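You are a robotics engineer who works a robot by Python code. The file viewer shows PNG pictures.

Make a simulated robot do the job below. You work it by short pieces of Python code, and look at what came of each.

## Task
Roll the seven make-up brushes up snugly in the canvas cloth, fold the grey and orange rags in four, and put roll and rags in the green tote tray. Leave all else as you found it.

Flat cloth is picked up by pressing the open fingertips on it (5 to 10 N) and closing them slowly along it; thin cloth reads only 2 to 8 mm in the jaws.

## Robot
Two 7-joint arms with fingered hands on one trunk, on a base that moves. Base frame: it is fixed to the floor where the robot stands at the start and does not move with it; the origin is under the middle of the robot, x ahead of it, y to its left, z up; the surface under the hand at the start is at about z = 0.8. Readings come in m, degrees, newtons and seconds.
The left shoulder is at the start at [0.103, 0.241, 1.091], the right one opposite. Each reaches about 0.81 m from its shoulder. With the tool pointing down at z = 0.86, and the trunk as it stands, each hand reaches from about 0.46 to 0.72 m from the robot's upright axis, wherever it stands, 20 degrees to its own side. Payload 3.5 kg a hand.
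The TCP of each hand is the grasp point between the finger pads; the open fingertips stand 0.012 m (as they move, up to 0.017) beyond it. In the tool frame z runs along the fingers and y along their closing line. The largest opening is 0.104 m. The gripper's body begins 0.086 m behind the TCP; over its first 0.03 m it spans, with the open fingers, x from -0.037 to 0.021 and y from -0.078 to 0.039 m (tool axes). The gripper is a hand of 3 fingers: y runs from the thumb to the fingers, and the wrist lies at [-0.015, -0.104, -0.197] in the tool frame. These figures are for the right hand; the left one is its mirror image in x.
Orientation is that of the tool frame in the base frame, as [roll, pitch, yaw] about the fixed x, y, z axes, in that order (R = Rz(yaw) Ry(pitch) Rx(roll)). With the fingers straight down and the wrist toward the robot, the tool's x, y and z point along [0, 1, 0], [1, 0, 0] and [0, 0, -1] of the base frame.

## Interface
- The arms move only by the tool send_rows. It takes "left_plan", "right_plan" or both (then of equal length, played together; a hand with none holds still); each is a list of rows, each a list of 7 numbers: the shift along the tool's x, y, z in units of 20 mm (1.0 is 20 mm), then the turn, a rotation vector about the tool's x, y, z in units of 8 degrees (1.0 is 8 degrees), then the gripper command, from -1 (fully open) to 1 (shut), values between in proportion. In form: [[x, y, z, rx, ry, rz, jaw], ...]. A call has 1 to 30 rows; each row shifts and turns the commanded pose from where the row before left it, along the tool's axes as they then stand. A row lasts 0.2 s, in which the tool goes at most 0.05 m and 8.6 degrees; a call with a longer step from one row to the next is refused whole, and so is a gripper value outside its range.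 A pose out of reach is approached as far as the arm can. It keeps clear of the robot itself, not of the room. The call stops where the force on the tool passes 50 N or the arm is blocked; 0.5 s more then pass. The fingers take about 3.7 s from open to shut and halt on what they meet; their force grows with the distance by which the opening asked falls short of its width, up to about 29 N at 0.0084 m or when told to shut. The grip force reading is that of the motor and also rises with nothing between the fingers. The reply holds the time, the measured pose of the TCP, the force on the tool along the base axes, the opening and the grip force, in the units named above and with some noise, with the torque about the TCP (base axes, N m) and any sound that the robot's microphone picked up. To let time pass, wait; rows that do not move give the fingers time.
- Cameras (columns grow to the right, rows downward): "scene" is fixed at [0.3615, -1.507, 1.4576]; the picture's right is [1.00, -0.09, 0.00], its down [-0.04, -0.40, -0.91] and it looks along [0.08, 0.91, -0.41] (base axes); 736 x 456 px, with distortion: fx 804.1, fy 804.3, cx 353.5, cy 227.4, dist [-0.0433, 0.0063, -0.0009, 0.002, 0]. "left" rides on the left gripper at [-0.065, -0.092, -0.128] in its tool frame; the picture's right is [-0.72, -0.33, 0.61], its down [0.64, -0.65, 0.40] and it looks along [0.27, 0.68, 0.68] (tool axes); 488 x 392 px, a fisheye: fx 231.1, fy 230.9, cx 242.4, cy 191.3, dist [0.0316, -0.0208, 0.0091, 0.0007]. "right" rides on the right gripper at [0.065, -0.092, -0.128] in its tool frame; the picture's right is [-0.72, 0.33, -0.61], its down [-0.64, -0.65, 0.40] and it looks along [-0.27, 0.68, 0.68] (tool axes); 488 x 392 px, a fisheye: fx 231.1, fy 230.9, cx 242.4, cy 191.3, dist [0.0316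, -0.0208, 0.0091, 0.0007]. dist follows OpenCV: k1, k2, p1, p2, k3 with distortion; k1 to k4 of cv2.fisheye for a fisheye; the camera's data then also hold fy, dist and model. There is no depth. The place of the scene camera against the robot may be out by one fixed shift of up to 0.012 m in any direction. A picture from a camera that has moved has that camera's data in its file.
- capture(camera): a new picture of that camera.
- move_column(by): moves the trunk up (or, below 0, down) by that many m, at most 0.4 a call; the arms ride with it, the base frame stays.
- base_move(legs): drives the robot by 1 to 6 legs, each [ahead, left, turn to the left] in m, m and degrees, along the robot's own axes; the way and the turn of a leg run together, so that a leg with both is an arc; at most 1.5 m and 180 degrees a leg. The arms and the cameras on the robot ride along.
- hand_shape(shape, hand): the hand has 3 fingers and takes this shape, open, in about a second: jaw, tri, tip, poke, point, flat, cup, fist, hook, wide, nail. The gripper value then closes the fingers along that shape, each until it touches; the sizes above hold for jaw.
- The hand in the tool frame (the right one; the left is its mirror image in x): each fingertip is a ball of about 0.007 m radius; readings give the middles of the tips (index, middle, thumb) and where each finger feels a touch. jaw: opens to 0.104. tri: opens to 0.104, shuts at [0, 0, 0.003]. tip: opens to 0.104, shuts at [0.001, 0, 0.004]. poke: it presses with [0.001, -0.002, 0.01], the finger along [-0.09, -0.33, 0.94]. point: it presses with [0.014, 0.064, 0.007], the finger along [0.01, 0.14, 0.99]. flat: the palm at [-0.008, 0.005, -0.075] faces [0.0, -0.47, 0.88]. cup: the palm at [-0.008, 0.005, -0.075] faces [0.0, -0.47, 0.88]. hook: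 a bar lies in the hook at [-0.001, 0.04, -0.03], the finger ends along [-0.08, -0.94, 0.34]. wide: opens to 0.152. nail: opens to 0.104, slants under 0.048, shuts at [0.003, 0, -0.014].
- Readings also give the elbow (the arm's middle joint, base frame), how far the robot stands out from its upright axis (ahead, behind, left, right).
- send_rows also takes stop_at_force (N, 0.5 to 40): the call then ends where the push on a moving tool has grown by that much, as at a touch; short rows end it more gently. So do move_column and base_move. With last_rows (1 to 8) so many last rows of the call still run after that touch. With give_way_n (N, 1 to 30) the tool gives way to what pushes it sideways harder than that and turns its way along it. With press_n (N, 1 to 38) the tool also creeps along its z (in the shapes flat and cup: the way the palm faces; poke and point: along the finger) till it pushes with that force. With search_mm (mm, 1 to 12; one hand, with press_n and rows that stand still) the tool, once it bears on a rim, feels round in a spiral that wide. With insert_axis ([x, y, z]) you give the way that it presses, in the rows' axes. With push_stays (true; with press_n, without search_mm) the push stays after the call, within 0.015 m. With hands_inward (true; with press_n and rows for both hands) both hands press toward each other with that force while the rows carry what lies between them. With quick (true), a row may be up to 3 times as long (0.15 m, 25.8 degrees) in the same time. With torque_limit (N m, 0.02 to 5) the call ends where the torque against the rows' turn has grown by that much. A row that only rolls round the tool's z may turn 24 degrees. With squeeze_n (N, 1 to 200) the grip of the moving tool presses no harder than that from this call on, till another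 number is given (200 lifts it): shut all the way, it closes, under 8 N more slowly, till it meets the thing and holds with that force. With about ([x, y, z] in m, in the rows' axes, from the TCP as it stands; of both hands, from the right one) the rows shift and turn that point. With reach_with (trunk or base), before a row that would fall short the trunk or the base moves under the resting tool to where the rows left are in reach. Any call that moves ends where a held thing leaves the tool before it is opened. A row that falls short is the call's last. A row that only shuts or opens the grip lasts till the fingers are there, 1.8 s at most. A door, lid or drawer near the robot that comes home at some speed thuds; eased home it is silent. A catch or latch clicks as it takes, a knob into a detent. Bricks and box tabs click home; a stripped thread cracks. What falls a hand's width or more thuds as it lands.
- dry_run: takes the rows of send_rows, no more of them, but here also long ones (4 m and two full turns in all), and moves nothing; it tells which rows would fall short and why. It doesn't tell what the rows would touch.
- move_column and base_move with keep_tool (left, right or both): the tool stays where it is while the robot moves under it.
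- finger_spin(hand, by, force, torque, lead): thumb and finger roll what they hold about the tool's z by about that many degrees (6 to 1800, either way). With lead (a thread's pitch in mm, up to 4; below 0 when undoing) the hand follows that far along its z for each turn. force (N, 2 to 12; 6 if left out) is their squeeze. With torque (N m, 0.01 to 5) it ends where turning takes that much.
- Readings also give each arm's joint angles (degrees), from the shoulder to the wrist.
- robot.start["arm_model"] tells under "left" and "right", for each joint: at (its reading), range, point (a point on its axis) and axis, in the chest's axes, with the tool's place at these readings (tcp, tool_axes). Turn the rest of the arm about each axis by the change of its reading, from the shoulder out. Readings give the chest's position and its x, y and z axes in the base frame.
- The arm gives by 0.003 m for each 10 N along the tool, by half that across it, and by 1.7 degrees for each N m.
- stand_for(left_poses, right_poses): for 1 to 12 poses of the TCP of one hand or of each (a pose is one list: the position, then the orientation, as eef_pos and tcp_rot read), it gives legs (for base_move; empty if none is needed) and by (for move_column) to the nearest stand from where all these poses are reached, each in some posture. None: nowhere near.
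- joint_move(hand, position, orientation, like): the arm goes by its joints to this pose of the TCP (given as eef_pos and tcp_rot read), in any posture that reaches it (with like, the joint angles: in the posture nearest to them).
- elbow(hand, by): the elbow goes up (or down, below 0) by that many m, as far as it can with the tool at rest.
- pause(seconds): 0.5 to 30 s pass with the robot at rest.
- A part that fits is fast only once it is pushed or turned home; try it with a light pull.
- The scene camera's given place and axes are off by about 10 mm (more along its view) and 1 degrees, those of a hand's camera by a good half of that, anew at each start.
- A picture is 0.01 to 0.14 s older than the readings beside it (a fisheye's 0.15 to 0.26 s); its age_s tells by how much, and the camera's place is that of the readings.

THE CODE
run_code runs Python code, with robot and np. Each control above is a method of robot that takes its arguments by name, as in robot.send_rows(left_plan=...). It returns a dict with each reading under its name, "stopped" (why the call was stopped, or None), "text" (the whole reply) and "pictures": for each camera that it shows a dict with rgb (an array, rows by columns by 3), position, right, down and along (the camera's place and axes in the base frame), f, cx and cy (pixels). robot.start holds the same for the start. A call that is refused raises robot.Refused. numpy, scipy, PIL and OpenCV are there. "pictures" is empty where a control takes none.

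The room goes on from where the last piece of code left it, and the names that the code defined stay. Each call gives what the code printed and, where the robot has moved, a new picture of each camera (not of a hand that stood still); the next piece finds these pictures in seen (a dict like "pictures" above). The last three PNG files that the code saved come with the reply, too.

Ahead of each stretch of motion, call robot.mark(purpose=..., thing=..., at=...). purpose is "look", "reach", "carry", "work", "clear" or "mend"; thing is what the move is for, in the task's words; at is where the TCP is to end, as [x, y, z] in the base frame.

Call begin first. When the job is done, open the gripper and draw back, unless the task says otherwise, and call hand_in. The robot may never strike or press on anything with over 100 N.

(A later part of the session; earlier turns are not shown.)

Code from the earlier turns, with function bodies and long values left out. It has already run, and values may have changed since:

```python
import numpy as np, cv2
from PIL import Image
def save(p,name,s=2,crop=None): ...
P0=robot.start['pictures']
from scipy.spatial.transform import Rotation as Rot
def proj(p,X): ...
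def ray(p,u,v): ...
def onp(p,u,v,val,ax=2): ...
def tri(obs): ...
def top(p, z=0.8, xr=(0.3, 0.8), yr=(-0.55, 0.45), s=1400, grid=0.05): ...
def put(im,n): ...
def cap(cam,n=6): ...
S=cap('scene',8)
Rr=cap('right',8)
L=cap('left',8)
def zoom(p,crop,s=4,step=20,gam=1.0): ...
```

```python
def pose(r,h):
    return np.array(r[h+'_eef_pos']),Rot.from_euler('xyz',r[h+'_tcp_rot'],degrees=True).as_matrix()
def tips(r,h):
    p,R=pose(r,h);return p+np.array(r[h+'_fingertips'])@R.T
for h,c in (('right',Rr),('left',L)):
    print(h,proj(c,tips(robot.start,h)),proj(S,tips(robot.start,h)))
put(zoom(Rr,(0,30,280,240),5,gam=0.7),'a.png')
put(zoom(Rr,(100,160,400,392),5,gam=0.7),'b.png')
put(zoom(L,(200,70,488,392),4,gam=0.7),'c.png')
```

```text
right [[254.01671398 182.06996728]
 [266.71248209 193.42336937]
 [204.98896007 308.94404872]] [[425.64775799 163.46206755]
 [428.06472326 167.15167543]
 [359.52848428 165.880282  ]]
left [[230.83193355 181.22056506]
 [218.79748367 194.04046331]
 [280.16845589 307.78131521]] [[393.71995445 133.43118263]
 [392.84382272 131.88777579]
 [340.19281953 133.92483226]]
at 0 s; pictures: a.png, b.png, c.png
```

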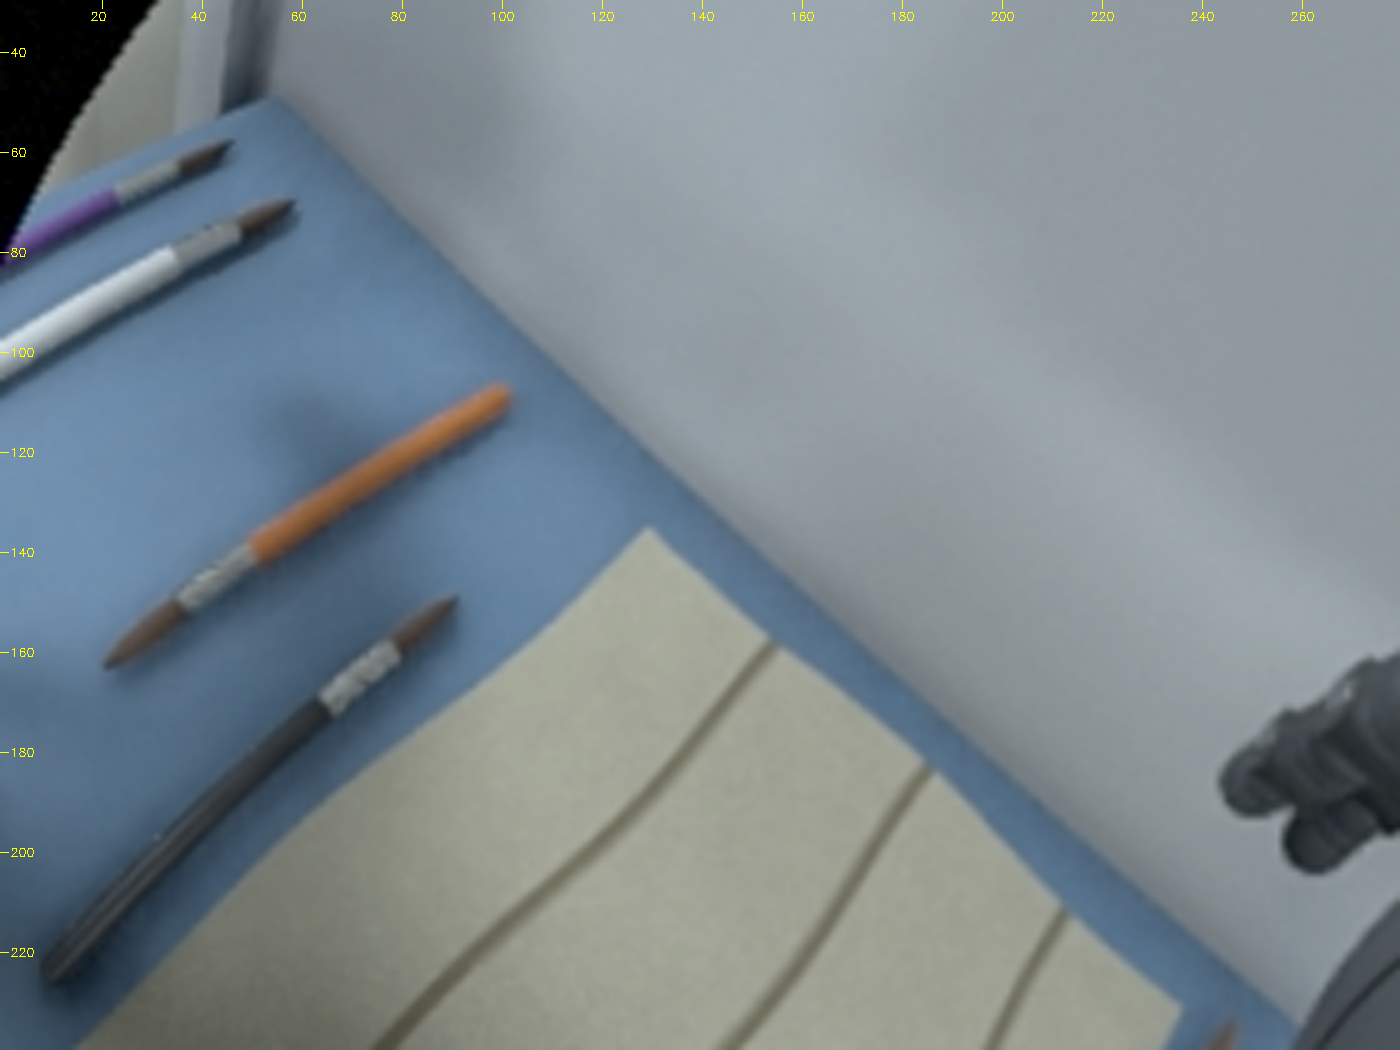

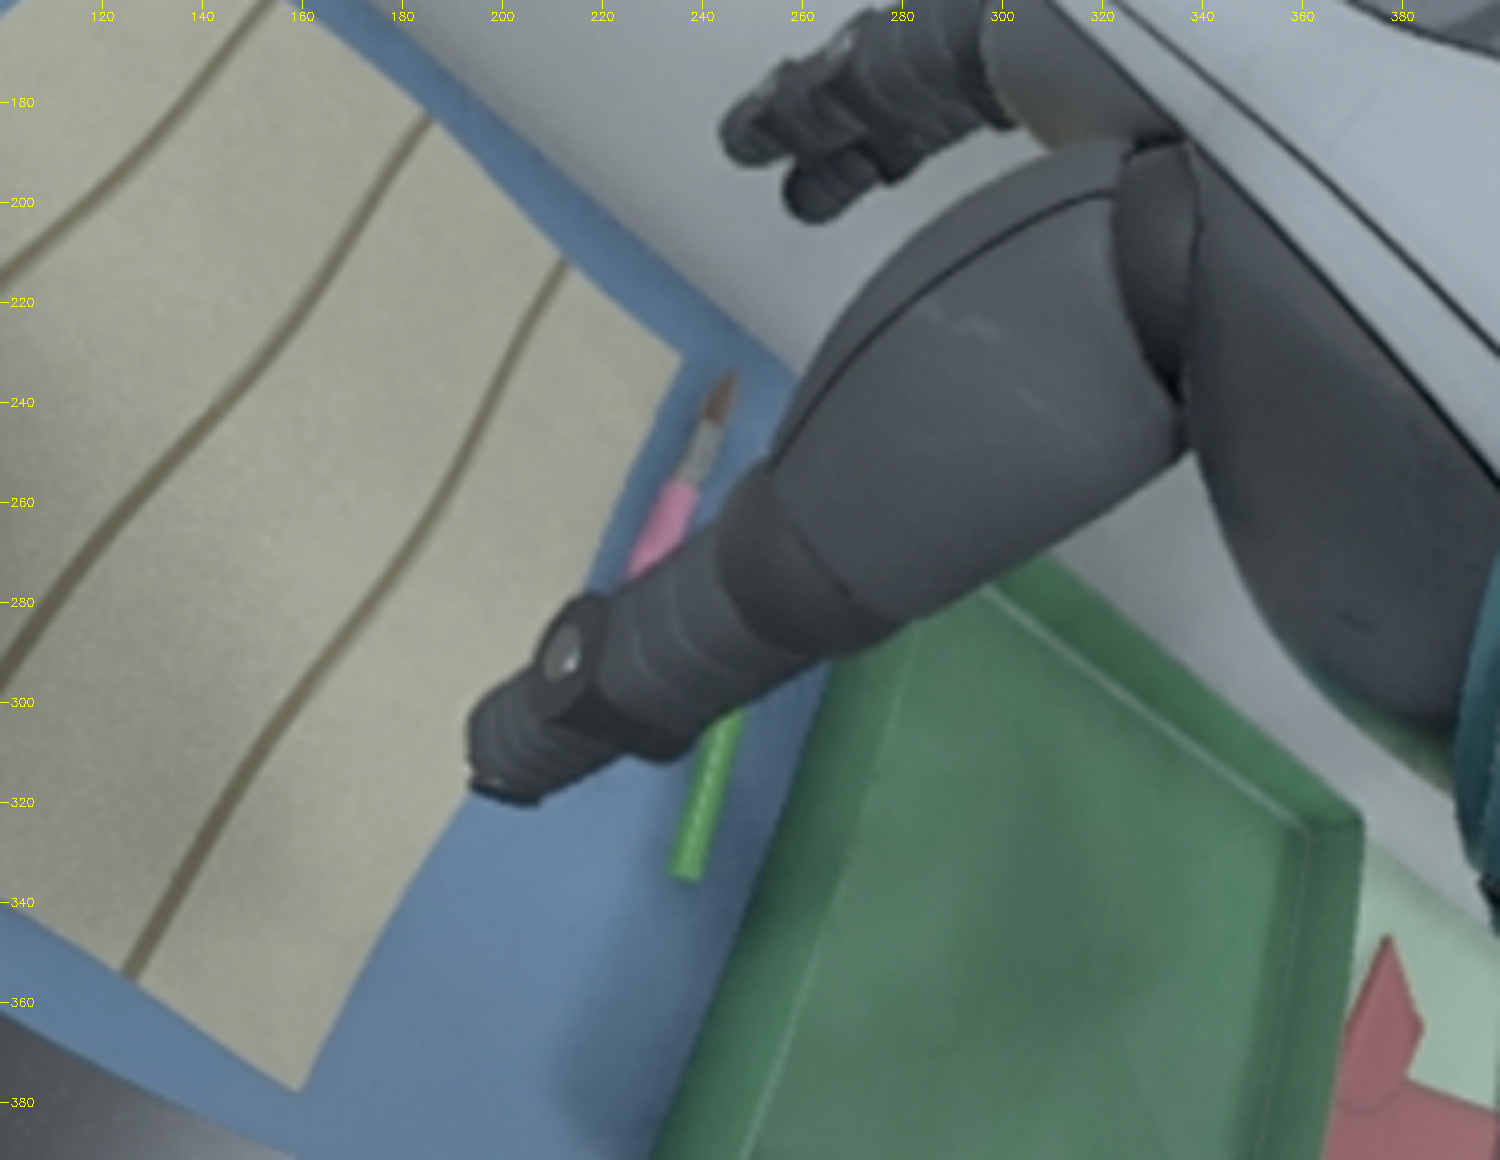

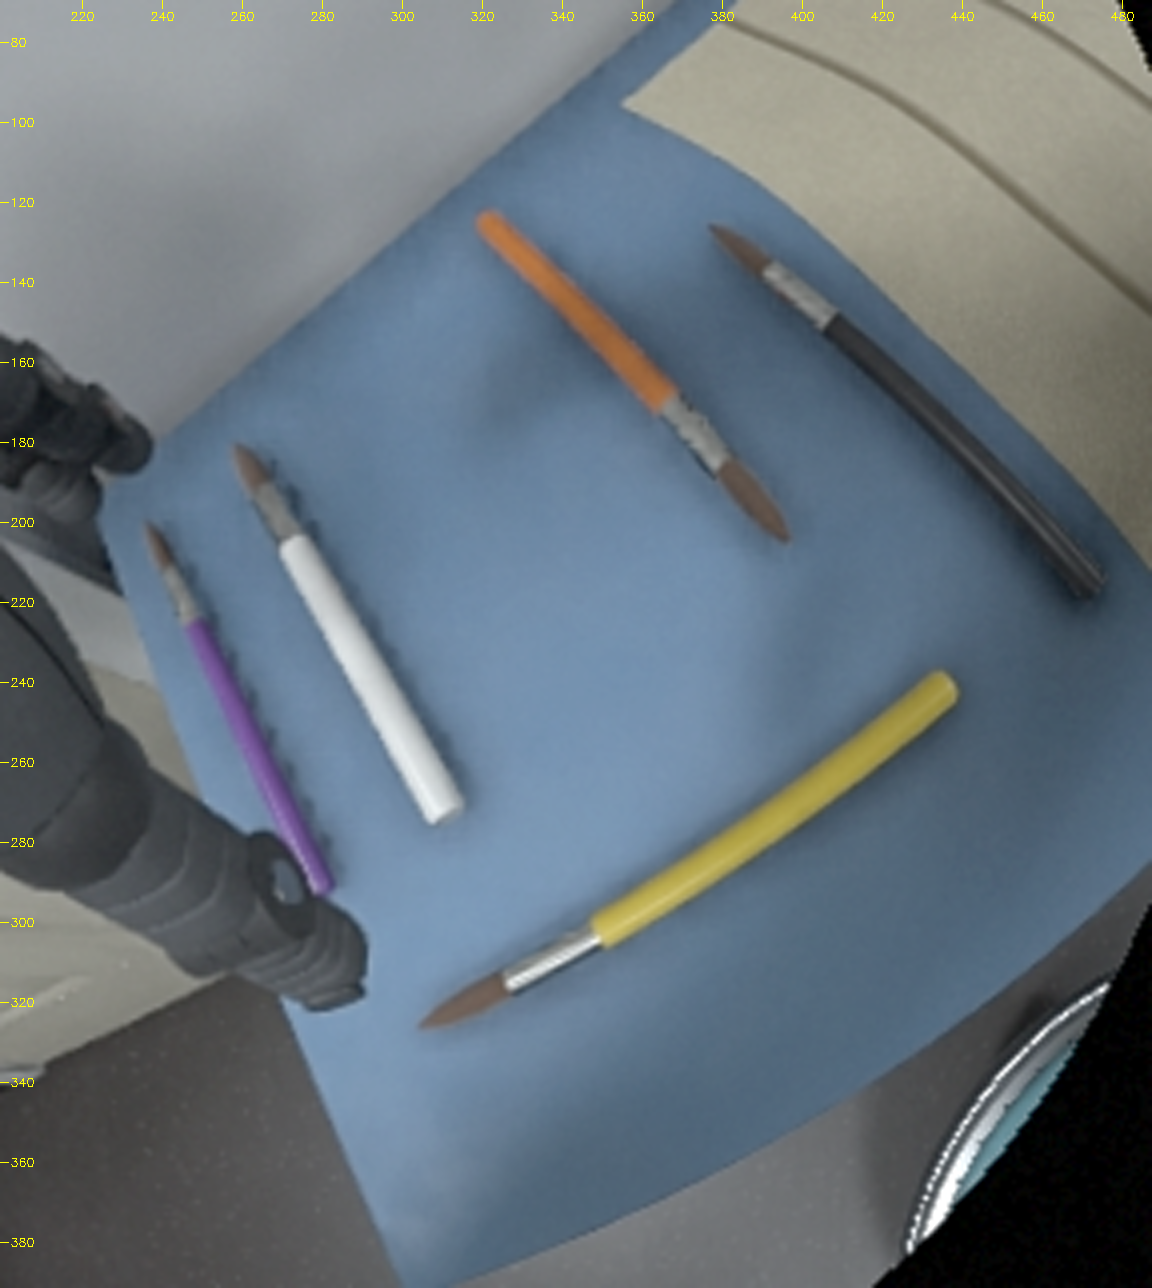

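```python
from scipy.optimize import least_squares
def Z(c,s): return lambda j,i:(c[0]+j/s-0.5,c[1]+i/s-0.5)
ra=Z((0,30),5);rb=Z((100,160),5);lc=Z((200,70),4);sb=Z((280,170),6);t3=Z((0,0),3)
OBS=[] # (pic, camname, toolR, name, uv)
Rt_r=pose(robot.start,'right')[1];Rt_l=pose(robot.start,'left')[1]
def add(p,cam,d):
    for n,uv in d.items(): OBS.append((p,cam,n,np.array(uv)))
add(Rr,'right',dict(pu_t=ra(233,141),pu_f=ra(117,199),wh_t=ra(296,203),wh_f=ra(175,260),or_e=ra(508,393),or_f=ra(255,552),or_t=ra(104,667),bl_t=ra(459,598),bl_f=ra(327,706),bl_e=ra(50,975),cFL=ra(649,526),c1F=ra(775,644),c2F=ra(930,767),c3F=ra(1066,911),cFR=ra(1183,1006),tFL=ra(272,97),pk_t=rb(733,368),pk_f=rb(684,485),cNR=rb(301,1093),c3N=rb(128,978),c2N=t3(241,974),c1N=t3(111,860),Ri=rb(750,135),Rm=rb(815,193),Rt=rb(510,760)))
add(L,'left',dict(pu_t=lc(148,521),pu_f=lc(193,620),pu_e=lc(323,890),wh_t=lc(237,444),wh_f=lc(293,540),wh_e=lc(445,812),or_e=lc(484,215),or_f=lc(665,400),or_t=lc(790,542),bl_t=lc(709,226),bl_f=lc(830,320),bl_e=lc(1093,590),ye_t=lc(417,1027),ye_e=lc(950,682),cFL=lc(621,104),c1F=t3(1143,225),c2F=t3(1210,155),c3F=t3(1288,106),cFR=t3(1335,68),Li=lc(125,447),Lm=lc(75,497),Lt=lc(325,965)))
add(S,'scene',dict(pu_t=sb(838,104),pu_f=sb(692,111),pu_e=sb(403,125),wh_t=sb(857,146),wh_f=sb(708,150),wh_e=sb(411,160),or_e=sb(930,277),or_f=sb(614,286),or_t=sb(451,292),bl_t=sb(755,346),bl_f=sb(587,352),bl_e=sb(259,364),ye_t=sb(272,135),ye_e=sb(281,304),cFL=sb(978,370),cNL=sb(144,397),cNR=sb(151,759),c1N=sb(173,470),c1F=sb(1014,448),c2N=sb(168,568),c2F=sb(1073,542),c3N=sb(172,671),c3F=sb(1087,642),pk_t=sb(1170,747),pk_f=sb(972,759),pk_e=sb(579,771),tFL=sb(918,89),Rt=sb(387,40),Rm=sb(803,42)))
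KNOWN={}
for h,c in (('right','R'),('left','L')):
    for n,X in zip('imt',tips(robot.start,h)): KNOWN[c+n]=X
def corr(p,c):
    M=np.stack([p['right'],p['down'],p['along']],1)
    M2=M@Rot.from_rotvec(c[3:]).as_matrix()
    q=dict(p);q['position']=p['position']+M@c[:3];q['right'],q['down'],q['along']=M2.T;return q
CAMS=['scene','right','left']
def height(n):
    if n[0]=='c' : return 0.002
    if n[0]=='t' : return 0.0
    if n[2:3]=='_': return 0.0055
    return None
def solve(ztfix=None):
    names=sorted({o[2] for o in OBS if o[2] not in KNOWN})
    x0=[np.zeros(18),[0.795]]
    for n in names:
        o=[o for o in OBS if o[2]==n]
        x0.append(onp(o[0][0],*o[0][3],0.8) if height(n) is not None else tri([(a[0],*a[3]) for a in o])[0])
    x0=np.concatenate(x0)
    def f(x,full=False):
        C=dict(zip(CAMS,x[:18].reshape(3,6)));zt=x[18];X=dict(zip(names,x[19:].reshape(-1,3)));X.update(KNOWN)
        r=[];cache={}
        for p,cam,n,uv in OBS:
            if id(p) not in cache: cache[id(p)]=corr(p,C[cam])
            r+=list((proj(cache[id(p)],X[n])-uv)/(1.5 if n in KNOWN else 0.5))
        for n in names:
            if height(n) is not None: r.append((X[n][2]-zt-height(n))/0.001)
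        r+=list(C['scene']/np.array([.008,.008,.012,.015,.015,.015]))
        for c in ('right','left'): r+=list(C[c]/np.array([.004,.004,.004,.008,.008,.008]))
        if ztfix: r.append((zt-ztfix)/0.0007)
        return (C,zt,X,np.array(r)) if full else np.array(r)
    s=least_squares(f,x0,loss='soft_l1')
    return f(s.x,True)
C,zt,X,res=solve()
np.set_printoptions(precision=4,suppress=True,linewidth=150)
print(C,zt,np.sqrt(np.mean(res**2)))
for n in X: print(n,X[n])
for o,r_ in zip(OBS,res[:2*len(OBS)].reshape(-1,2)):
    if np.abs(r_).max()>1.5: print(o[1],o[2],r_)
```

```text
{'scene': array([ 0.0064, -0.0024,  0.0091,  0.0109,  0.0149,  0.0092]), 'right': array([ 0.0037, -0.0046, -0.0065, -0.0007,  0.0003,  0.0075]), 'left': array([-0.0003, -0.0005,  0.0038, -0.0027,  0.0016, -0.0049])} 0.7973007941797577 0.481379053223066
bl_e [0.4615 0.0077 0.8021]
bl_f [0.5736 0.004  0.8028]
bl_t [0.6309 0.0032 0.8023]
c1F [ 0.7026 -0.0824  0.7988]
c1N [ 0.4277 -0.0709  0.7995]
c2F [ 0.7067 -0.1532  0.7989]
c2N [ 0.4229 -0.1419  0.7991]
c3F [ 0.695  -0.2234  0.799 ]
c3N [ 0.4192 -0.2117  0.7989]
cFL [ 0.704  -0.02    0.7997]
cFR [ 0.6929 -0.281   0.7993]
cNL [ 0.4208 -0.0099  0.7993]
cNR [ 0.4104 -0.2686  0.7995]
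or_e [0.703  0.0543 0.8038]
or_f [0.5918 0.0604 0.8032]
or_t [0.5316 0.063  0.8026]
pk_e [ 0.5313 -0.2949  0.8028]
pk_f [ 0.6449 -0.3     0.803 ]
pk_t [ 0.7013 -0.3005  0.8031]
pu_e [0.5318 0.2338 0.8023]
pu_f [0.6451 0.2351 0.8027]
pu_t [0.7012 0.236  0.8024]
tFL [0.7375 0.2611 0.7971]
wh_e [0.5309 0.1878 0.8034]
wh_f [0.644  0.1867 0.8039]
wh_t [0.7003 0.1864 0.8029]
ye_e [0.4717 0.0549 0.8033]
ye_t [0.48   0.2254 0.8026]
Ri [ 0.6033 -0.1873  0.9886]
Rm [ 0.6047 -0.2042  0.9877]
Rt [ 0.4862 -0.1932  0.9898]
Li [0.5961 0.174  0.932 ]
Lm [0.5965 0.1914 0.9302]
Lt [0.4789 0.1804 0.9321]
scene or_f [ 1.5686 -0.2033]
at 0 s; pictures: none, as the robot has not moved
```

```python
Sc,Rc,Lc=corr(S,C['scene']),corr(Rr,C['right']),corr(L,C['left'])
sa=Z((400,0),4);rc=Z((280,0),5)
print('grey bottom-left corner',tri([(Sc,*sa(113,560)),(Rc,*rc(138,579))]))
print('grey top-left on rail',tri([(Sc,*sa(130,185)),(Rc,*rc(820,158))]))
print('bracket wall bottom',tri([(Sc,*sa(329,222)),(Rc,*rc(522,50))]))
for xw in (0.735,0.745):
  for n,pt in dict(b1top=sa(329,149),b1bot=sa(329,222),b2top=sa(900,590),b2bot=sa(890,712)).items(): print(xw,n,onp(Sc,*pt,xw,0))
print('table back edge',onp(Sc,*sb(1290,848),zt),onp(Sc,*sb(918,89),zt))
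print('table front edge',onp(Sc,*sb(72,120),zt),onp(Sc,*sb(92,1015),zt),onp(Sc,297,455,zt))
put(top(Rc,z=zt,xr=(0.3,0.8),yr=(-1.0,0.0)),'a.png')
put(top(Sc,z=zt,xr=(0.3,0.8),yr=(-0.9,0.3),s=1200),'b.png')
put(zoom(Rr,(200,230,488,392),5,gam=0.7),'c.png')
```

```text
grey bottom-left corner (array([ 0.6378, -0.1784,  1.0537]), [array([ 1.8, -4.8]), array([-5.8,  8. ])])
grey top-left on rail (array([ 0.6374, -0.1834,  1.202 ]), [array([1. , 3.5]), array([ 5.1, -5.1])])
bracket wall bottom (array([ 0.7277, -0.1568,  1.1847]), [array([0.1, 0.3]), array([ 0.2, -0.4])])
0.735 b1top [ 0.735  -0.1217  1.2099]
0.735 b1bot [ 0.735  -0.1288  1.1796]
0.735 b2top [ 0.735  -0.7251  1.2003]
0.735 b2bot [ 0.735  -0.7289  1.1676]
0.745 b1top [ 0.745  -0.0842  1.2031]
0.745 b1bot [ 0.745  -0.0914  1.1721]
0.745 b2top [ 0.745  -0.704   1.1933]
0.745 b2bot [ 0.745  -0.7079  1.1597]
table back edge [ 0.7236 -0.3511  0.7973] [0.7389 0.262  0.7973]
table front edge [0.4057 0.2642 0.7973] [ 0.3885 -0.4043  0.7973] [ 0.3805 -0.6853  0.7973]
at 0 s; pictures: a.png, b.png, c.png
```

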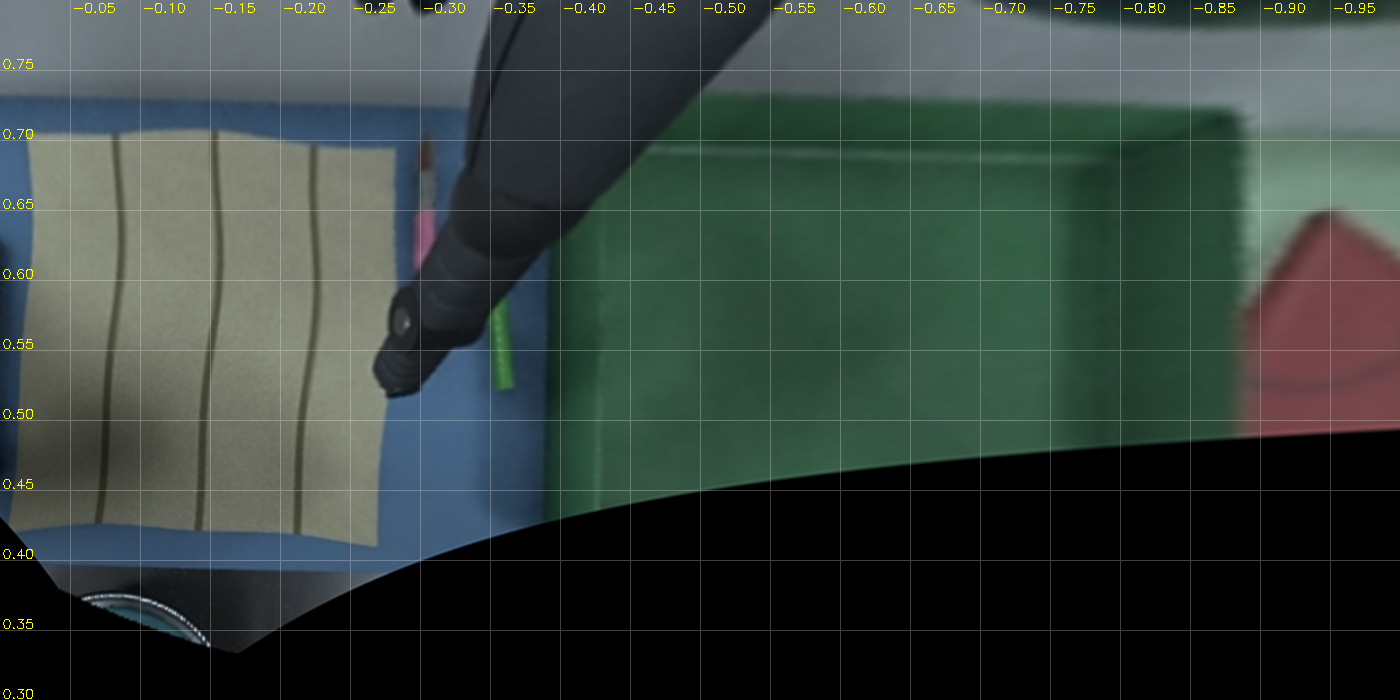

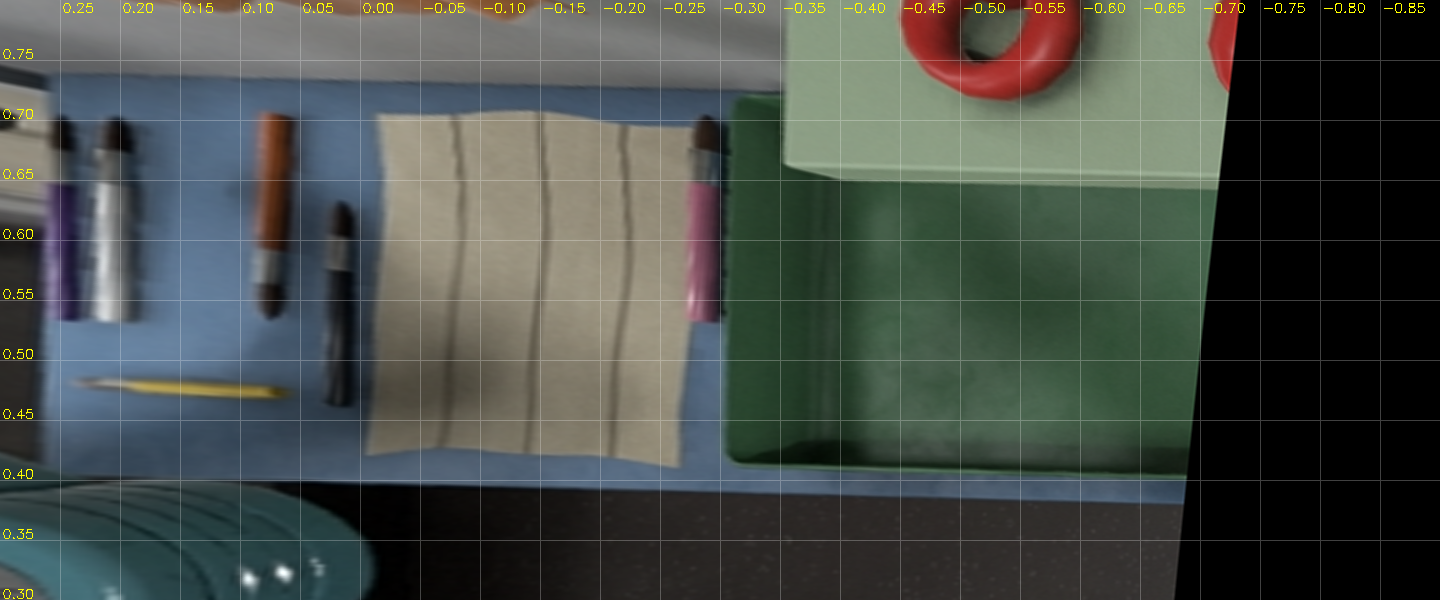

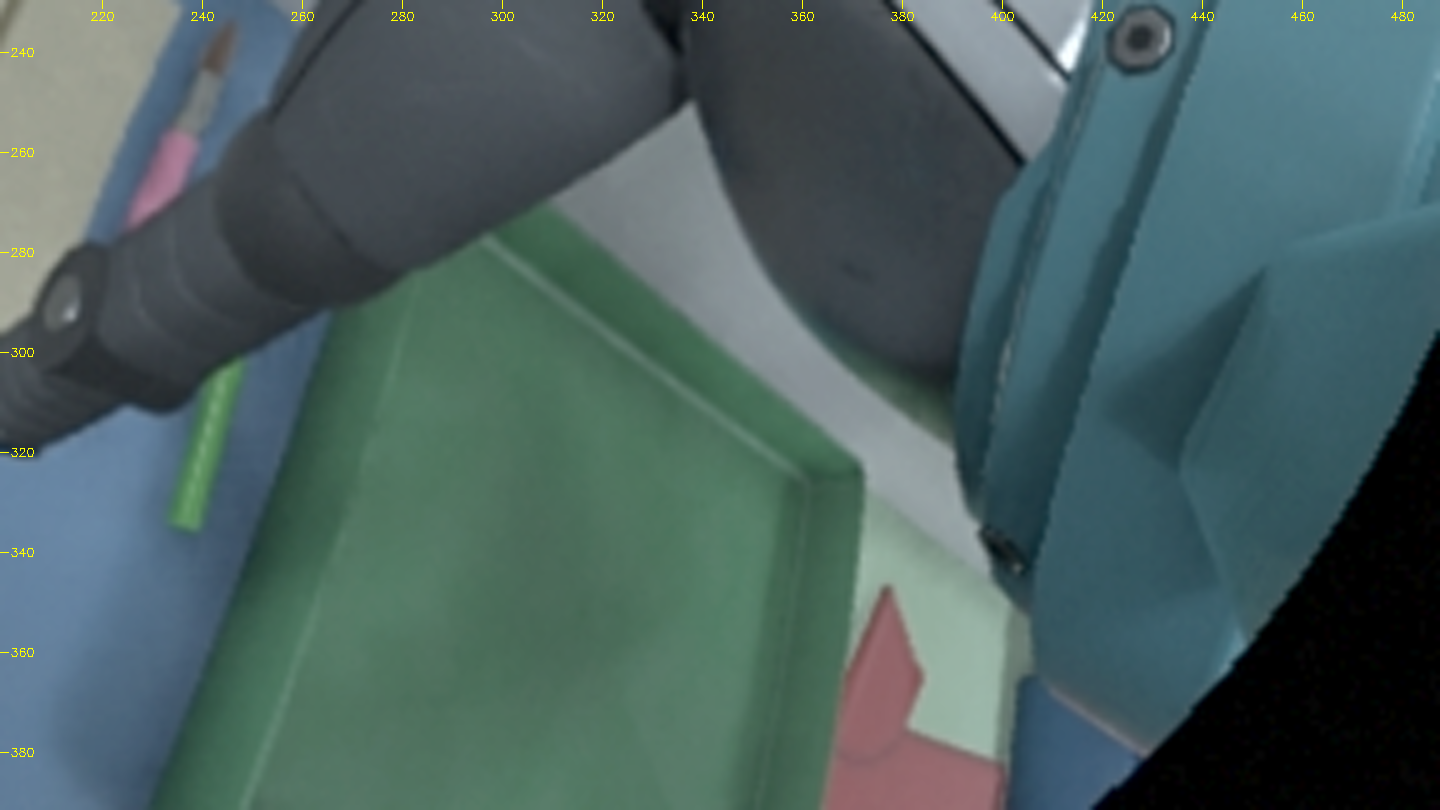

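```python
import time,datetime
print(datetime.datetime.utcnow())
from scipy.spatial.transform import Slerp
R0=np.array([[0,1,0],[1,0,0],[0,0,-1.]])  # columns: tool x,y,z in base
def Rm(ax,a): return Rot.from_euler(ax,a,degrees=True).as_matrix()
def ori(yaw=0,pitch=0,lean=0):
    # yaw about base z; pitch>0: wrist swings toward the fingers' side (forward); lean>0: wrist swings to the left (for yaw 0)
    return Rm('z',yaw)@Rm('y',pitch)@Rm('x',-lean)@R0
def eul(R): return list(Rot.from_matrix(R).as_euler('xyz',degrees=True))
def P6(p,R): return [float(a) for a in list(p)+eul(R)]
last=robot.start
def jawv(w): return float(np.clip(1-2*w/0.104,-1,1))
def rows_from(p0,R0_,poses):
    rows=[];p,R=np.array(p0,float),R0_
    for q,Q,j in poses:
        rows.append([float(a) for a in list(R.T@(np.array(q)-p)/0.02)+list(np.degrees(Rot.from_matrix(R.T@Q).as_rotvec())/8)+[j]])
        p,R=np.array(q,float),Q
    return rows
Lp=[P6([0.595,0.235,0.81],ori(-90)),P6([0.53,0.0,0.81],ori(-90)),P6([0.475,0.12,0.81],ori(0)),P6([0.50,-0.145,0.82],ori(0)),P6([0.43,-0.06,0.81],ori(0)),P6([0.5,-0.07,0.82],ori(0,40,15)),P6([0.5,-0.07,0.82],ori(0,-40,15))]
Rp=[P6([0.58,-0.35,0.81],ori(90)),P6([0.50,-0.145,0.82],ori(0)),P6([0.43,-0.23,0.81],ori(0)),P6([0.5,-0.22,0.82],ori(0,40,-15)),P6([0.5,-0.22,0.82],ori(0,-40,-15))]
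for a in Lp: print('L',np.round(a,2),robot.stand_for(left_poses=[a])['text'])
for a in Rp: print('R',np.round(a,2),robot.stand_for(right_poses=[a])['text'])
print(robot.stand_for(left_poses=Lp,right_poses=Rp))
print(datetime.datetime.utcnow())
```

```text
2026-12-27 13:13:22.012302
L [  0.6    0.24   0.81 180.     0.     0.  ] legs: [[0.075, 0.0, 0.0]]
by: 0.0
L [  0.53   0.     0.81 180.     0.     0.  ] legs: []
by: 0.0
L [  0.48   0.12   0.81 180.     0.    90.  ] legs: []
by: 0.0
L [  0.5   -0.14   0.82 180.     0.    90.  ] legs: []
by: -0.1
L [  0.43  -0.06   0.81 180.     0.    90.  ] legs: []
by: 0.0
L [   0.5    -0.07    0.82 -139.02   11.44   99.77] legs: []
by: -0.1
L [  0.5   -0.07   0.82 139.02  11.44  80.23] legs: []
by: 0.0
R [  0.58  -0.35   0.81 180.     0.   180.  ] legs: [[0.075, -0.075, 0.0]]
by: 0.0
R [  0.5   -0.14   0.82 180.     0.    90.  ] legs: []
by: 0.0
R [  0.43  -0.23   0.81 180.     0.    90.  ] legs: []
by: 0.0
R [   0.5    -0.22    0.82 -139.02  -11.44   80.23] legs: []
by: 0.0
R [  0.5   -0.22   0.82 139.02 -11.44  99.77] legs: []
by: 0.0
{'stopped': None, 'text': 'legs: [[0.075, -0.075, 0.0]]\nby: 0.1', 'legs': [[0.075, -0.075, 0.0]], 'by': 0.1, 'pictures': {}}
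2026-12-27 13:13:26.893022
at 0 s; pictures: scene
```

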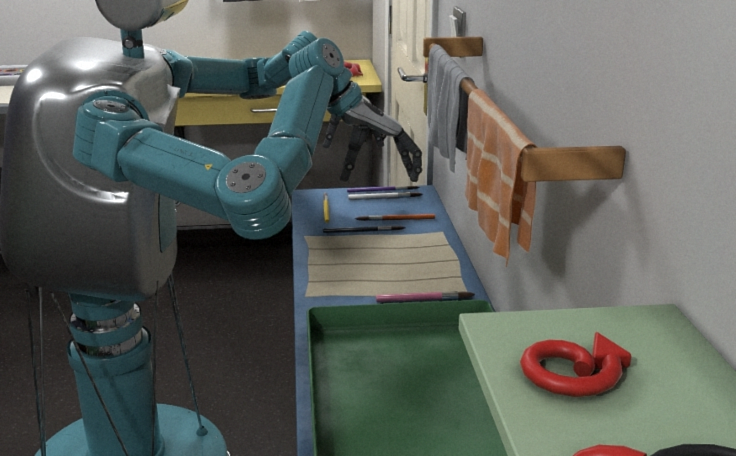

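```python
AM=robot.start['arm_model']
def fk(h,q,chest):
    m=AM[h];R=np.eye(3);t=np.zeros(3);pts=[];axs=[]
    for i in range(7):
        a=np.array(m['axis'][i]);a=a/np.linalg.norm(a);p=np.array(m['point'][i])
        pts.append(R@p+t);axs.append(R@a)
        th=np.radians(q[i]-m['at'][i]);K=np.array([[0,-a[2],a[1]],[a[2],0,-a[0]],[-a[1],a[0],0]])
        Ri=np.eye(3)+np.sin(th)*K+(1-np.cos(th))*K@K
        t=R@(p-Ri@p)+t;R=R@Ri
    cp,cR=chest
    T=np.array(m['tool_axes']).T
    return cp+cR@(R@np.array(m['tcp'])+t),cR@R@T,cp+np.array(pts)@cR.T,np.array(axs)@cR.T
def chest_of(r): return np.array(r['chest position']),np.array(r['chest axes']).T
ch0=chest_of(robot.start)
print(fk('right',AM['right']['at'],ch0))
def ik(h,p,R,chest,q0=None,it=150):
    rg=np.array(AM[h]['range']);q=np.array(AM[h]['at'] if q0 is None else q0,float);mid=rg.mean(1);half=(rg[:,1]-rg[:,0])/2
    for k in range(it):
        tp,tR,pts,axs=fk(h,q,chest)
        e=np.r_[np.array(p)-tp,0.2*Rot.from_matrix(R@tR.T).as_rotvec()]
        J=np.vstack([np.cross(axs,tp-pts).T,0.2*axs.T])
        Jp=J.T@np.linalg.inv(J@J.T+2e-5*np.eye(6))
        u=(q-mid)/half;g=-0.15*u**7*(1 if k<it-15 else 0)
        dq=Jp@e+(np.eye(7)-Jp@J)@g
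        dq*=min(1,0.2/max(np.abs(dq).max(),1e-9))
        q=np.clip(q+np.degrees(dq),rg[:,0]+1,rg[:,1]-1)
    tp,tR,pts,axs=fk(h,q,chest)
    return q,np.linalg.norm(tp-p),np.degrees(Rot.from_matrix(R@tR.T).magnitude()),pts
def show(h,p,R,chest,lab=''):
    q,e,a,pts=ik(h,p,R,chest,it=80)
    print(h[0],lab,np.round(p,3),'err %.3f %.1f'%(e,a),np.round(q).astype(int),'elb',np.round(pts[3],2),'wr',np.round(pts[5],2))
for dx,dy in ((0.05,-0.10),(0.08,-0.10)):
    ch=(ch0[0]+[dx,dy,0],ch0[1]);print(dx,dy)
    show('left',[0.59,0.235,0.81],ori(-90),ch,'purple')
    show('left',[0.59,0.235,0.81],ori(-80),ch,'purple80')
    show('left',[0.59,0.235,0.81],ori(90),ch,'purple+90')
    show('left',[0.63,0.06,0.81],ori(-90),ch,'orange')
    show('left',[0.475,0.12,0.81],ori(0),ch,'yellow')
    show('left',[0.5,-0.145,0.82],ori(0),ch,'place')
    show('left',[0.43,-0.065,0.81],ori(0),ch,'edge')
    show('right',[0.58,-0.35,0.81],ori(90),ch,'green')
    show('right',[0.5,-0.145,0.82],ori(0),ch,'place')
    for pt in (-45,-20,20,45,60): show('right',[0.5,-0.22,0.82],ori(0,pt,-15),ch,'roll%d'%pt)
```

```text
(array([ 0.5452, -0.1937,  0.9915]), array([[ 0.0002,  0.9999, -0.0003],
       [ 1.    , -0.0002, -0.0001],
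       [-0.    , -0.0003, -0.9999]]), array([[ 0.1031, -0.1735,  1.0913],
       [ 0.1031, -0.2405,  1.0913],
       [ 0.1675, -0.3017,  1.0745],
       [ 0.3373, -0.4279,  1.0487],
       [ 0.3887, -0.3644,  1.0945],
       [ 0.4408, -0.2088,  1.1889],
       [ 0.4738, -0.2088,  1.1449]]), array([[ 0.    , -1.    ,  0.    ],
       [-0.2516,  0.    , -0.9678],
       [ 0.7128, -0.6764, -0.1854],
       [-0.2074, -0.4557,  0.8656],
       [ 0.2747,  0.8221,  0.4986],
       [-0.6753,  0.5342, -0.5085],
       [ 0.6014, -0.0002, -0.7989]]))
0.05 -0.1
l purple [0.59  0.235 0.81 ] err 0.000 0.0 [ 74  55 -58  73 109 -83 -79] elb [0.33 0.37 1.01] wr [0.61 0.34 1.01]
l purple80 [0.59  0.235 0.81 ] err 0.000 0.0 [ 69  58 -54  79 106 -77 -69] elb [0.31 0.38 1.01] wr [0.59 0.34 1.01]
l purple+90 [0.59  0.235 0.81 ] err 0.000 0.0 [ 107   43 -111   96   69 -102  145] elb [0.39 0.32 1.1 ] wr [0.57 0.13 1.01]
l orange [0.63 0.06 0.81] err 0.000 0.0 [ 79  35 -63  73  99 -76 -60] elb [0.4  0.29 0.99] wr [0.65 0.16 1.01]
l yellow [0.475 0.12  0.81 ] err 0.009 1.4 [ 66  64 -72 143  32 -85  78] elb [0.28 0.4  1.  ] wr [0.38 0.14 1.  ]
l place [ 0.5   -0.145  0.82 ] err 0.000 0.0 [ 102    5 -103  112   49  -92  112] elb [0.46 0.14 1.08] wr [ 0.4  -0.13  1.02]
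l edge [ 0.43  -0.065  0.81 ] err 0.000 0.0 [ 104   14 -111  136   45  -97  126] elb [0.45 0.19 1.09] wr [ 0.33 -0.05  1.01]
r green [ 0.58 -0.35  0.81] err 0.050 74.5 [  66   40  -40   77  -89   89 -171] elb [ 0.36 -0.52  0.96] wr [ 0.62 -0.45  1.01]
r place [ 0.5   -0.145  0.82 ] err 0.000 0.0 [ 109   20 -111  127 -133   85  -65] elb [ 0.44 -0.42  1.11] wr [ 0.4  -0.16  1.02]
r roll-45 [ 0.5  -0.22  0.82] err 0.123 21.2 [ 118  -16 -146  143 -163  114   11] elb [ 0.44 -0.24  1.14] wr [ 0.26 -0.2   0.93]
r roll-20 [ 0.5  -0.22  0.82] err 0.069 19.8 [  75   53  -97  143 -163   82  -76] elb [ 0.33 -0.56  0.99] wr [ 0.35 -0.29  0.96]
r roll20 [ 0.5  -0.22  0.82] err 0.000 0.0 [  83   48  -79  124 -118   78  -97] elb [ 0.36 -0.55  1.02] wr [ 0.47 -0.29  1.03]
r roll45 [ 0.5  -0.22  0.82] err 0.000 0.0 [  90   40  -84  101  -89   82 -111] elb [ 0.4  -0.51  1.04] wr [ 0.56 -0.29  1.03]
r roll60 [ 0.5  -0.22  0.82] err 0.000 0.0 [  93   34  -90   85  -74   87 -119] elb [ 0.42 -0.48  1.04] wr [ 0.61 -0.29  1.  ]
0.08 -0.1
l purple [0.59  0.235 0.81 ] err 0.000 0.0 [ 69  61 -56  83 109 -81 -76] elb [0.33 0.39 1.01] wr [0.61 0.34 1.01]
l purple80 [0.59  0.235 0.81 ] err 0.000 0.0 [ 65  64 -53  88 107 -74 -66] elb [0.31 0.4  1.01] wr [0.59 0.34 1.01]
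l purple+90 [0.59  0.235 0.81 ] err 0.000 0.0 [ 108   46 -112  105   69 -103  149] elb [0.41 0.34 1.1 ] wr [0.57 0.13 1.01]
l orange [0.63 0.06 0.81] err 0.000 0.0 [ 76  40 -63  84  98 -73 -55] elb [0.41 0.31 0.99] wr [0.65 0.16 1.01]
l yellow [0.475 0.12  0.81 ] err 0.049 7.8 [ 63  67 -73 143  29 -87  81] elb [0.3  0.41 1.01] wr [0.4  0.15 0.99]
l place [ 0.5   -0.145  0.82 ] err 0.000 0.0 [ 105    2 -106  117   51  -93  119] elb [0.49 0.12 1.09] wr [ 0.4  -0.13  1.02]
l edge [ 0.43  -0.065  0.81 ] err 0.000 0.0 [ 107    9 -114  140   48  -99  135] elb [0.49 0.16 1.1 ] wr [ 0.33 -0.05  1.01]
r green [ 0.58 -0.35  0.81] err 0.047 69.7 [  60   44  -36   88  -89   89 -171] elb [ 0.36 -0.54  0.95] wr [ 0.62 -0.45  1.01]
r place [ 0.5   -0.145  0.82 ] err 0.000 0.0 [ 112   18 -114  132 -132   87  -58] elb [ 0.48 -0.41  1.12] wr [ 0.4  -0.16  1.02]
r roll-45 [ 0.5  -0.22  0.82] err 0.147 27.6 [ 116  -22 -146  143 -163  114   18] elb [ 0.46 -0.21  1.13] wr [ 0.27 -0.19  0.92]
r roll-20 [ 0.5  -0.22  0.82] err 0.092 24.3 [ 101   45 -129  143 -163   90  -53] elb [ 0.41 -0.54  1.06] wr [ 0.37 -0.29  0.95]
r roll20 [ 0.5  -0.22  0.82] err 0.000 0.0 [  82   50  -79  131 -119   79  -93] elb [ 0.39 -0.55  1.02] wr [ 0.47 -0.29  1.03]
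r roll45 [ 0.5  -0.22  0.82] err 0.000 0.0 [  88   43  -83  109  -90   82 -106] elb [ 0.42 -0.53  1.03] wr [ 0.56 -0.29  1.03]
r roll60 [ 0.5  -0.22  0.82] err 0.000 0.0 [  91   37  -89   94  -75   86 -114] elb [ 0.43 -0.5   1.04] wr [ 0.61 -0.29  1.  ]
at 0 s; pictures: none, as the robot has not moved
```

```python
def railx(y): return 0.634+0.025*(y+0.16)
def onrag(p,uv,off):
    d=ray(p,*uv);o=p['position'];n=np.array([1,-0.025,0]);c=0.634+0.025*0.16+off
    return o+d*(c-n@o)/(n@d)
for off in (-0.02,-0.01,0.0): print('grey BL',off,onrag(Rc,rc(138,579),off))
print('rail at grey edge',onrag(Rc,rc(820,158),0),'rail at bracket',onrag(Rc,rc(710,15),0))
for n,pt in dict(b1=sa(128,183),greyL=sa(145,177),greyR=sa(268,311),orL=sa(305,356),orR=sa(520,578),b2=sa(515,598)).items():
    print(n,[onp(Sc,*pt,z) for z in (1.20,1.21)])
for n,pt,y in (('grey front R',sa(215,690),-0.44),('grey back R',sa(265,635),-0.44),('or front R',sa(427,1068),-0.75),('or back R',sa(515,1008),-0.75),('or front L',sa(268,790),-0.49),('grey L',sa(115,565),-0.19)):
    print(n,onp(Sc,*pt,y,1))
print('green end',onp(Rc,*rb(683,877),zt+0.0055),onp(Rc,*rb(725,715),zt+0.0055))
for dx,dy in ((0,0),(0.04,-0.145)):
    ch=(ch0[0]+[dx,dy,0],ch0[1]);print(dx,dy)
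    show('right',[0.58,-0.297,0.81],ori(-90),ch,'pink')
    show('right',[0.58,-0.355,0.81],ori(-88),ch,'green')
    show('right',[0.5,-0.16,0.82],ori(0),ch,'place')
    show('left',[0.5,-0.145,0.82],ori(0),ch,'place')
    show('left',[0.606,0.235,0.81],ori(-90),ch,'purple')
    show('left',[0.54,0.005,0.81],ori(-90),ch,'black')
    show('left',[0.475,0.13,0.81],ori(0),ch,'yellow')
put(top(Lc,z=zt+0.0055,xr=(0.44,0.72),yr=(-0.03,0.27),s=4000,grid=0.01),'a.png')
put(top(Rc,z=zt+0.0055,xr=(0.48,0.72),yr=(-0.42,-0.24),s=4000,grid=0.01),'b.png')
```

```text
grey BL -0.02 [ 0.6138 -0.1695  1.0713]
grey BL -0.01 [ 0.6237 -0.1721  1.0678]
grey BL 0.0 [ 0.6336 -0.1747  1.0643]
rail at grey edge [ 0.6334 -0.1831  1.1944] rail at bracket [ 0.634  -0.1581  1.1922]
b1 [array([ 0.6439, -0.1377,  1.2   ]), array([ 0.6331, -0.1908,  1.21  ])]
greyL [array([ 0.6538, -0.1248,  1.2   ]), array([ 0.6427, -0.1785,  1.21  ])]
greyR [array([ 0.6462, -0.3846,  1.2   ]), array([ 0.6354, -0.4281,  1.21  ])]
orL [array([ 0.6428, -0.4527,  1.2   ]), array([ 0.6321, -0.4935,  1.21  ])]
orR [array([ 0.6389, -0.7034,  1.2   ]), array([ 0.6284, -0.7344,  1.21  ])]
b2 [array([ 0.6324, -0.7202,  1.2   ]), array([ 0.6221, -0.7506,  1.21  ])]
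grey front R [ 0.6205 -0.44    1.0774]
grey back R [ 0.6375 -0.44    1.0973]
or front R [ 0.6093 -0.75    1.0796]
or back R [ 0.632 -0.75   1.096]
or front L [ 0.6288 -0.49    1.0583]
grey L [ 0.6335 -0.19    1.0466]
green end [ 0.5213 -0.3563  0.8028] [ 0.5797 -0.3496  0.8028]
0 0
r pink [ 0.58  -0.297  0.81 ] err 0.000 0.0 [ 110   31 -116   83 -104   97  -37] elb [ 0.38 -0.37  1.11] wr [ 0.56 -0.19  1.01]
r green [ 0.58  -0.355  0.81 ] err 0.000 0.0 [ 108   40 -113   85 -111   96  -45] elb [ 0.35 -0.41  1.1 ] wr [ 0.56 -0.25  1.01]
r place [ 0.5  -0.16  0.82] err 0.000 0.0 [  94   48  -95  128 -140   80  -94] elb [ 0.32 -0.44  1.05] wr [ 0.4  -0.18  1.02]
l place [ 0.5   -0.145  0.82 ] err 0.000 0.0 [ 93 -12 -94  81  44 -90  95] elb [0.39 0.15 1.04] wr [ 0.4  -0.13  1.02]
l purple [0.606 0.235 0.81 ] err 0.000 0.0 [ 81  36 -62  59 103 -82 -74] elb [0.35 0.4  1.01] wr [0.62 0.34 1.01]
l black [0.54  0.005 0.81 ] err 0.000 0.0 [ 80  21 -69  81  88 -67 -38] elb [0.37 0.32 0.98] wr [0.56 0.11 1.01]
l yellow [0.475 0.13  0.81 ] err 0.000 0.0 [ 83  42 -87 130  35 -90  87] elb [0.33 0.42 1.01] wr [0.37 0.15 1.01]
0.04 -0.145
r pink [ 0.58  -0.297  0.81 ] err 0.000 0.0 [ 113   10 -120   83  -90   98  -20] elb [ 0.44 -0.41  1.13] wr [ 0.56 -0.19  1.01]
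r green [ 0.58  -0.355  0.81 ] err 0.000 0.0 [ 113   21 -120   91  -96   97  -24] elb [ 0.43 -0.47  1.13] wr [ 0.56 -0.25  1.01]
r place [ 0.5  -0.16  0.82] err 0.000 0.0 [ 110   14 -111  121 -130   83  -65] elb [ 0.44 -0.43  1.12] wr [ 0.4  -0.18  1.02]
l place [ 0.5   -0.145  0.82 ] err 0.000 0.0 [ 100   14 -102  119   45  -92  108] elb [0.44 0.14 1.07] wr [ 0.4  -0.13  1.02]
l purple [0.606 0.235 0.81 ] err 0.000 0.0 [ 80  50 -61  54 109 -90 -90] elb [0.34 0.31 1.02] wr [0.62 0.34 1.01]
l black [0.54  0.005 0.81 ] err 0.000 0.0 [ 73  46 -64  99  96 -70 -46] elb [0.35 0.29 0.99] wr [0.56 0.11 1.01]
l yellow [0.475 0.13  0.81 ] err 0.000 0.0 [ 58  76 -63 141  36 -72  70] elb [0.22 0.38 1.03] wr [0.37 0.15 1.01]
at 0 s; pictures: a.png, b.png
```

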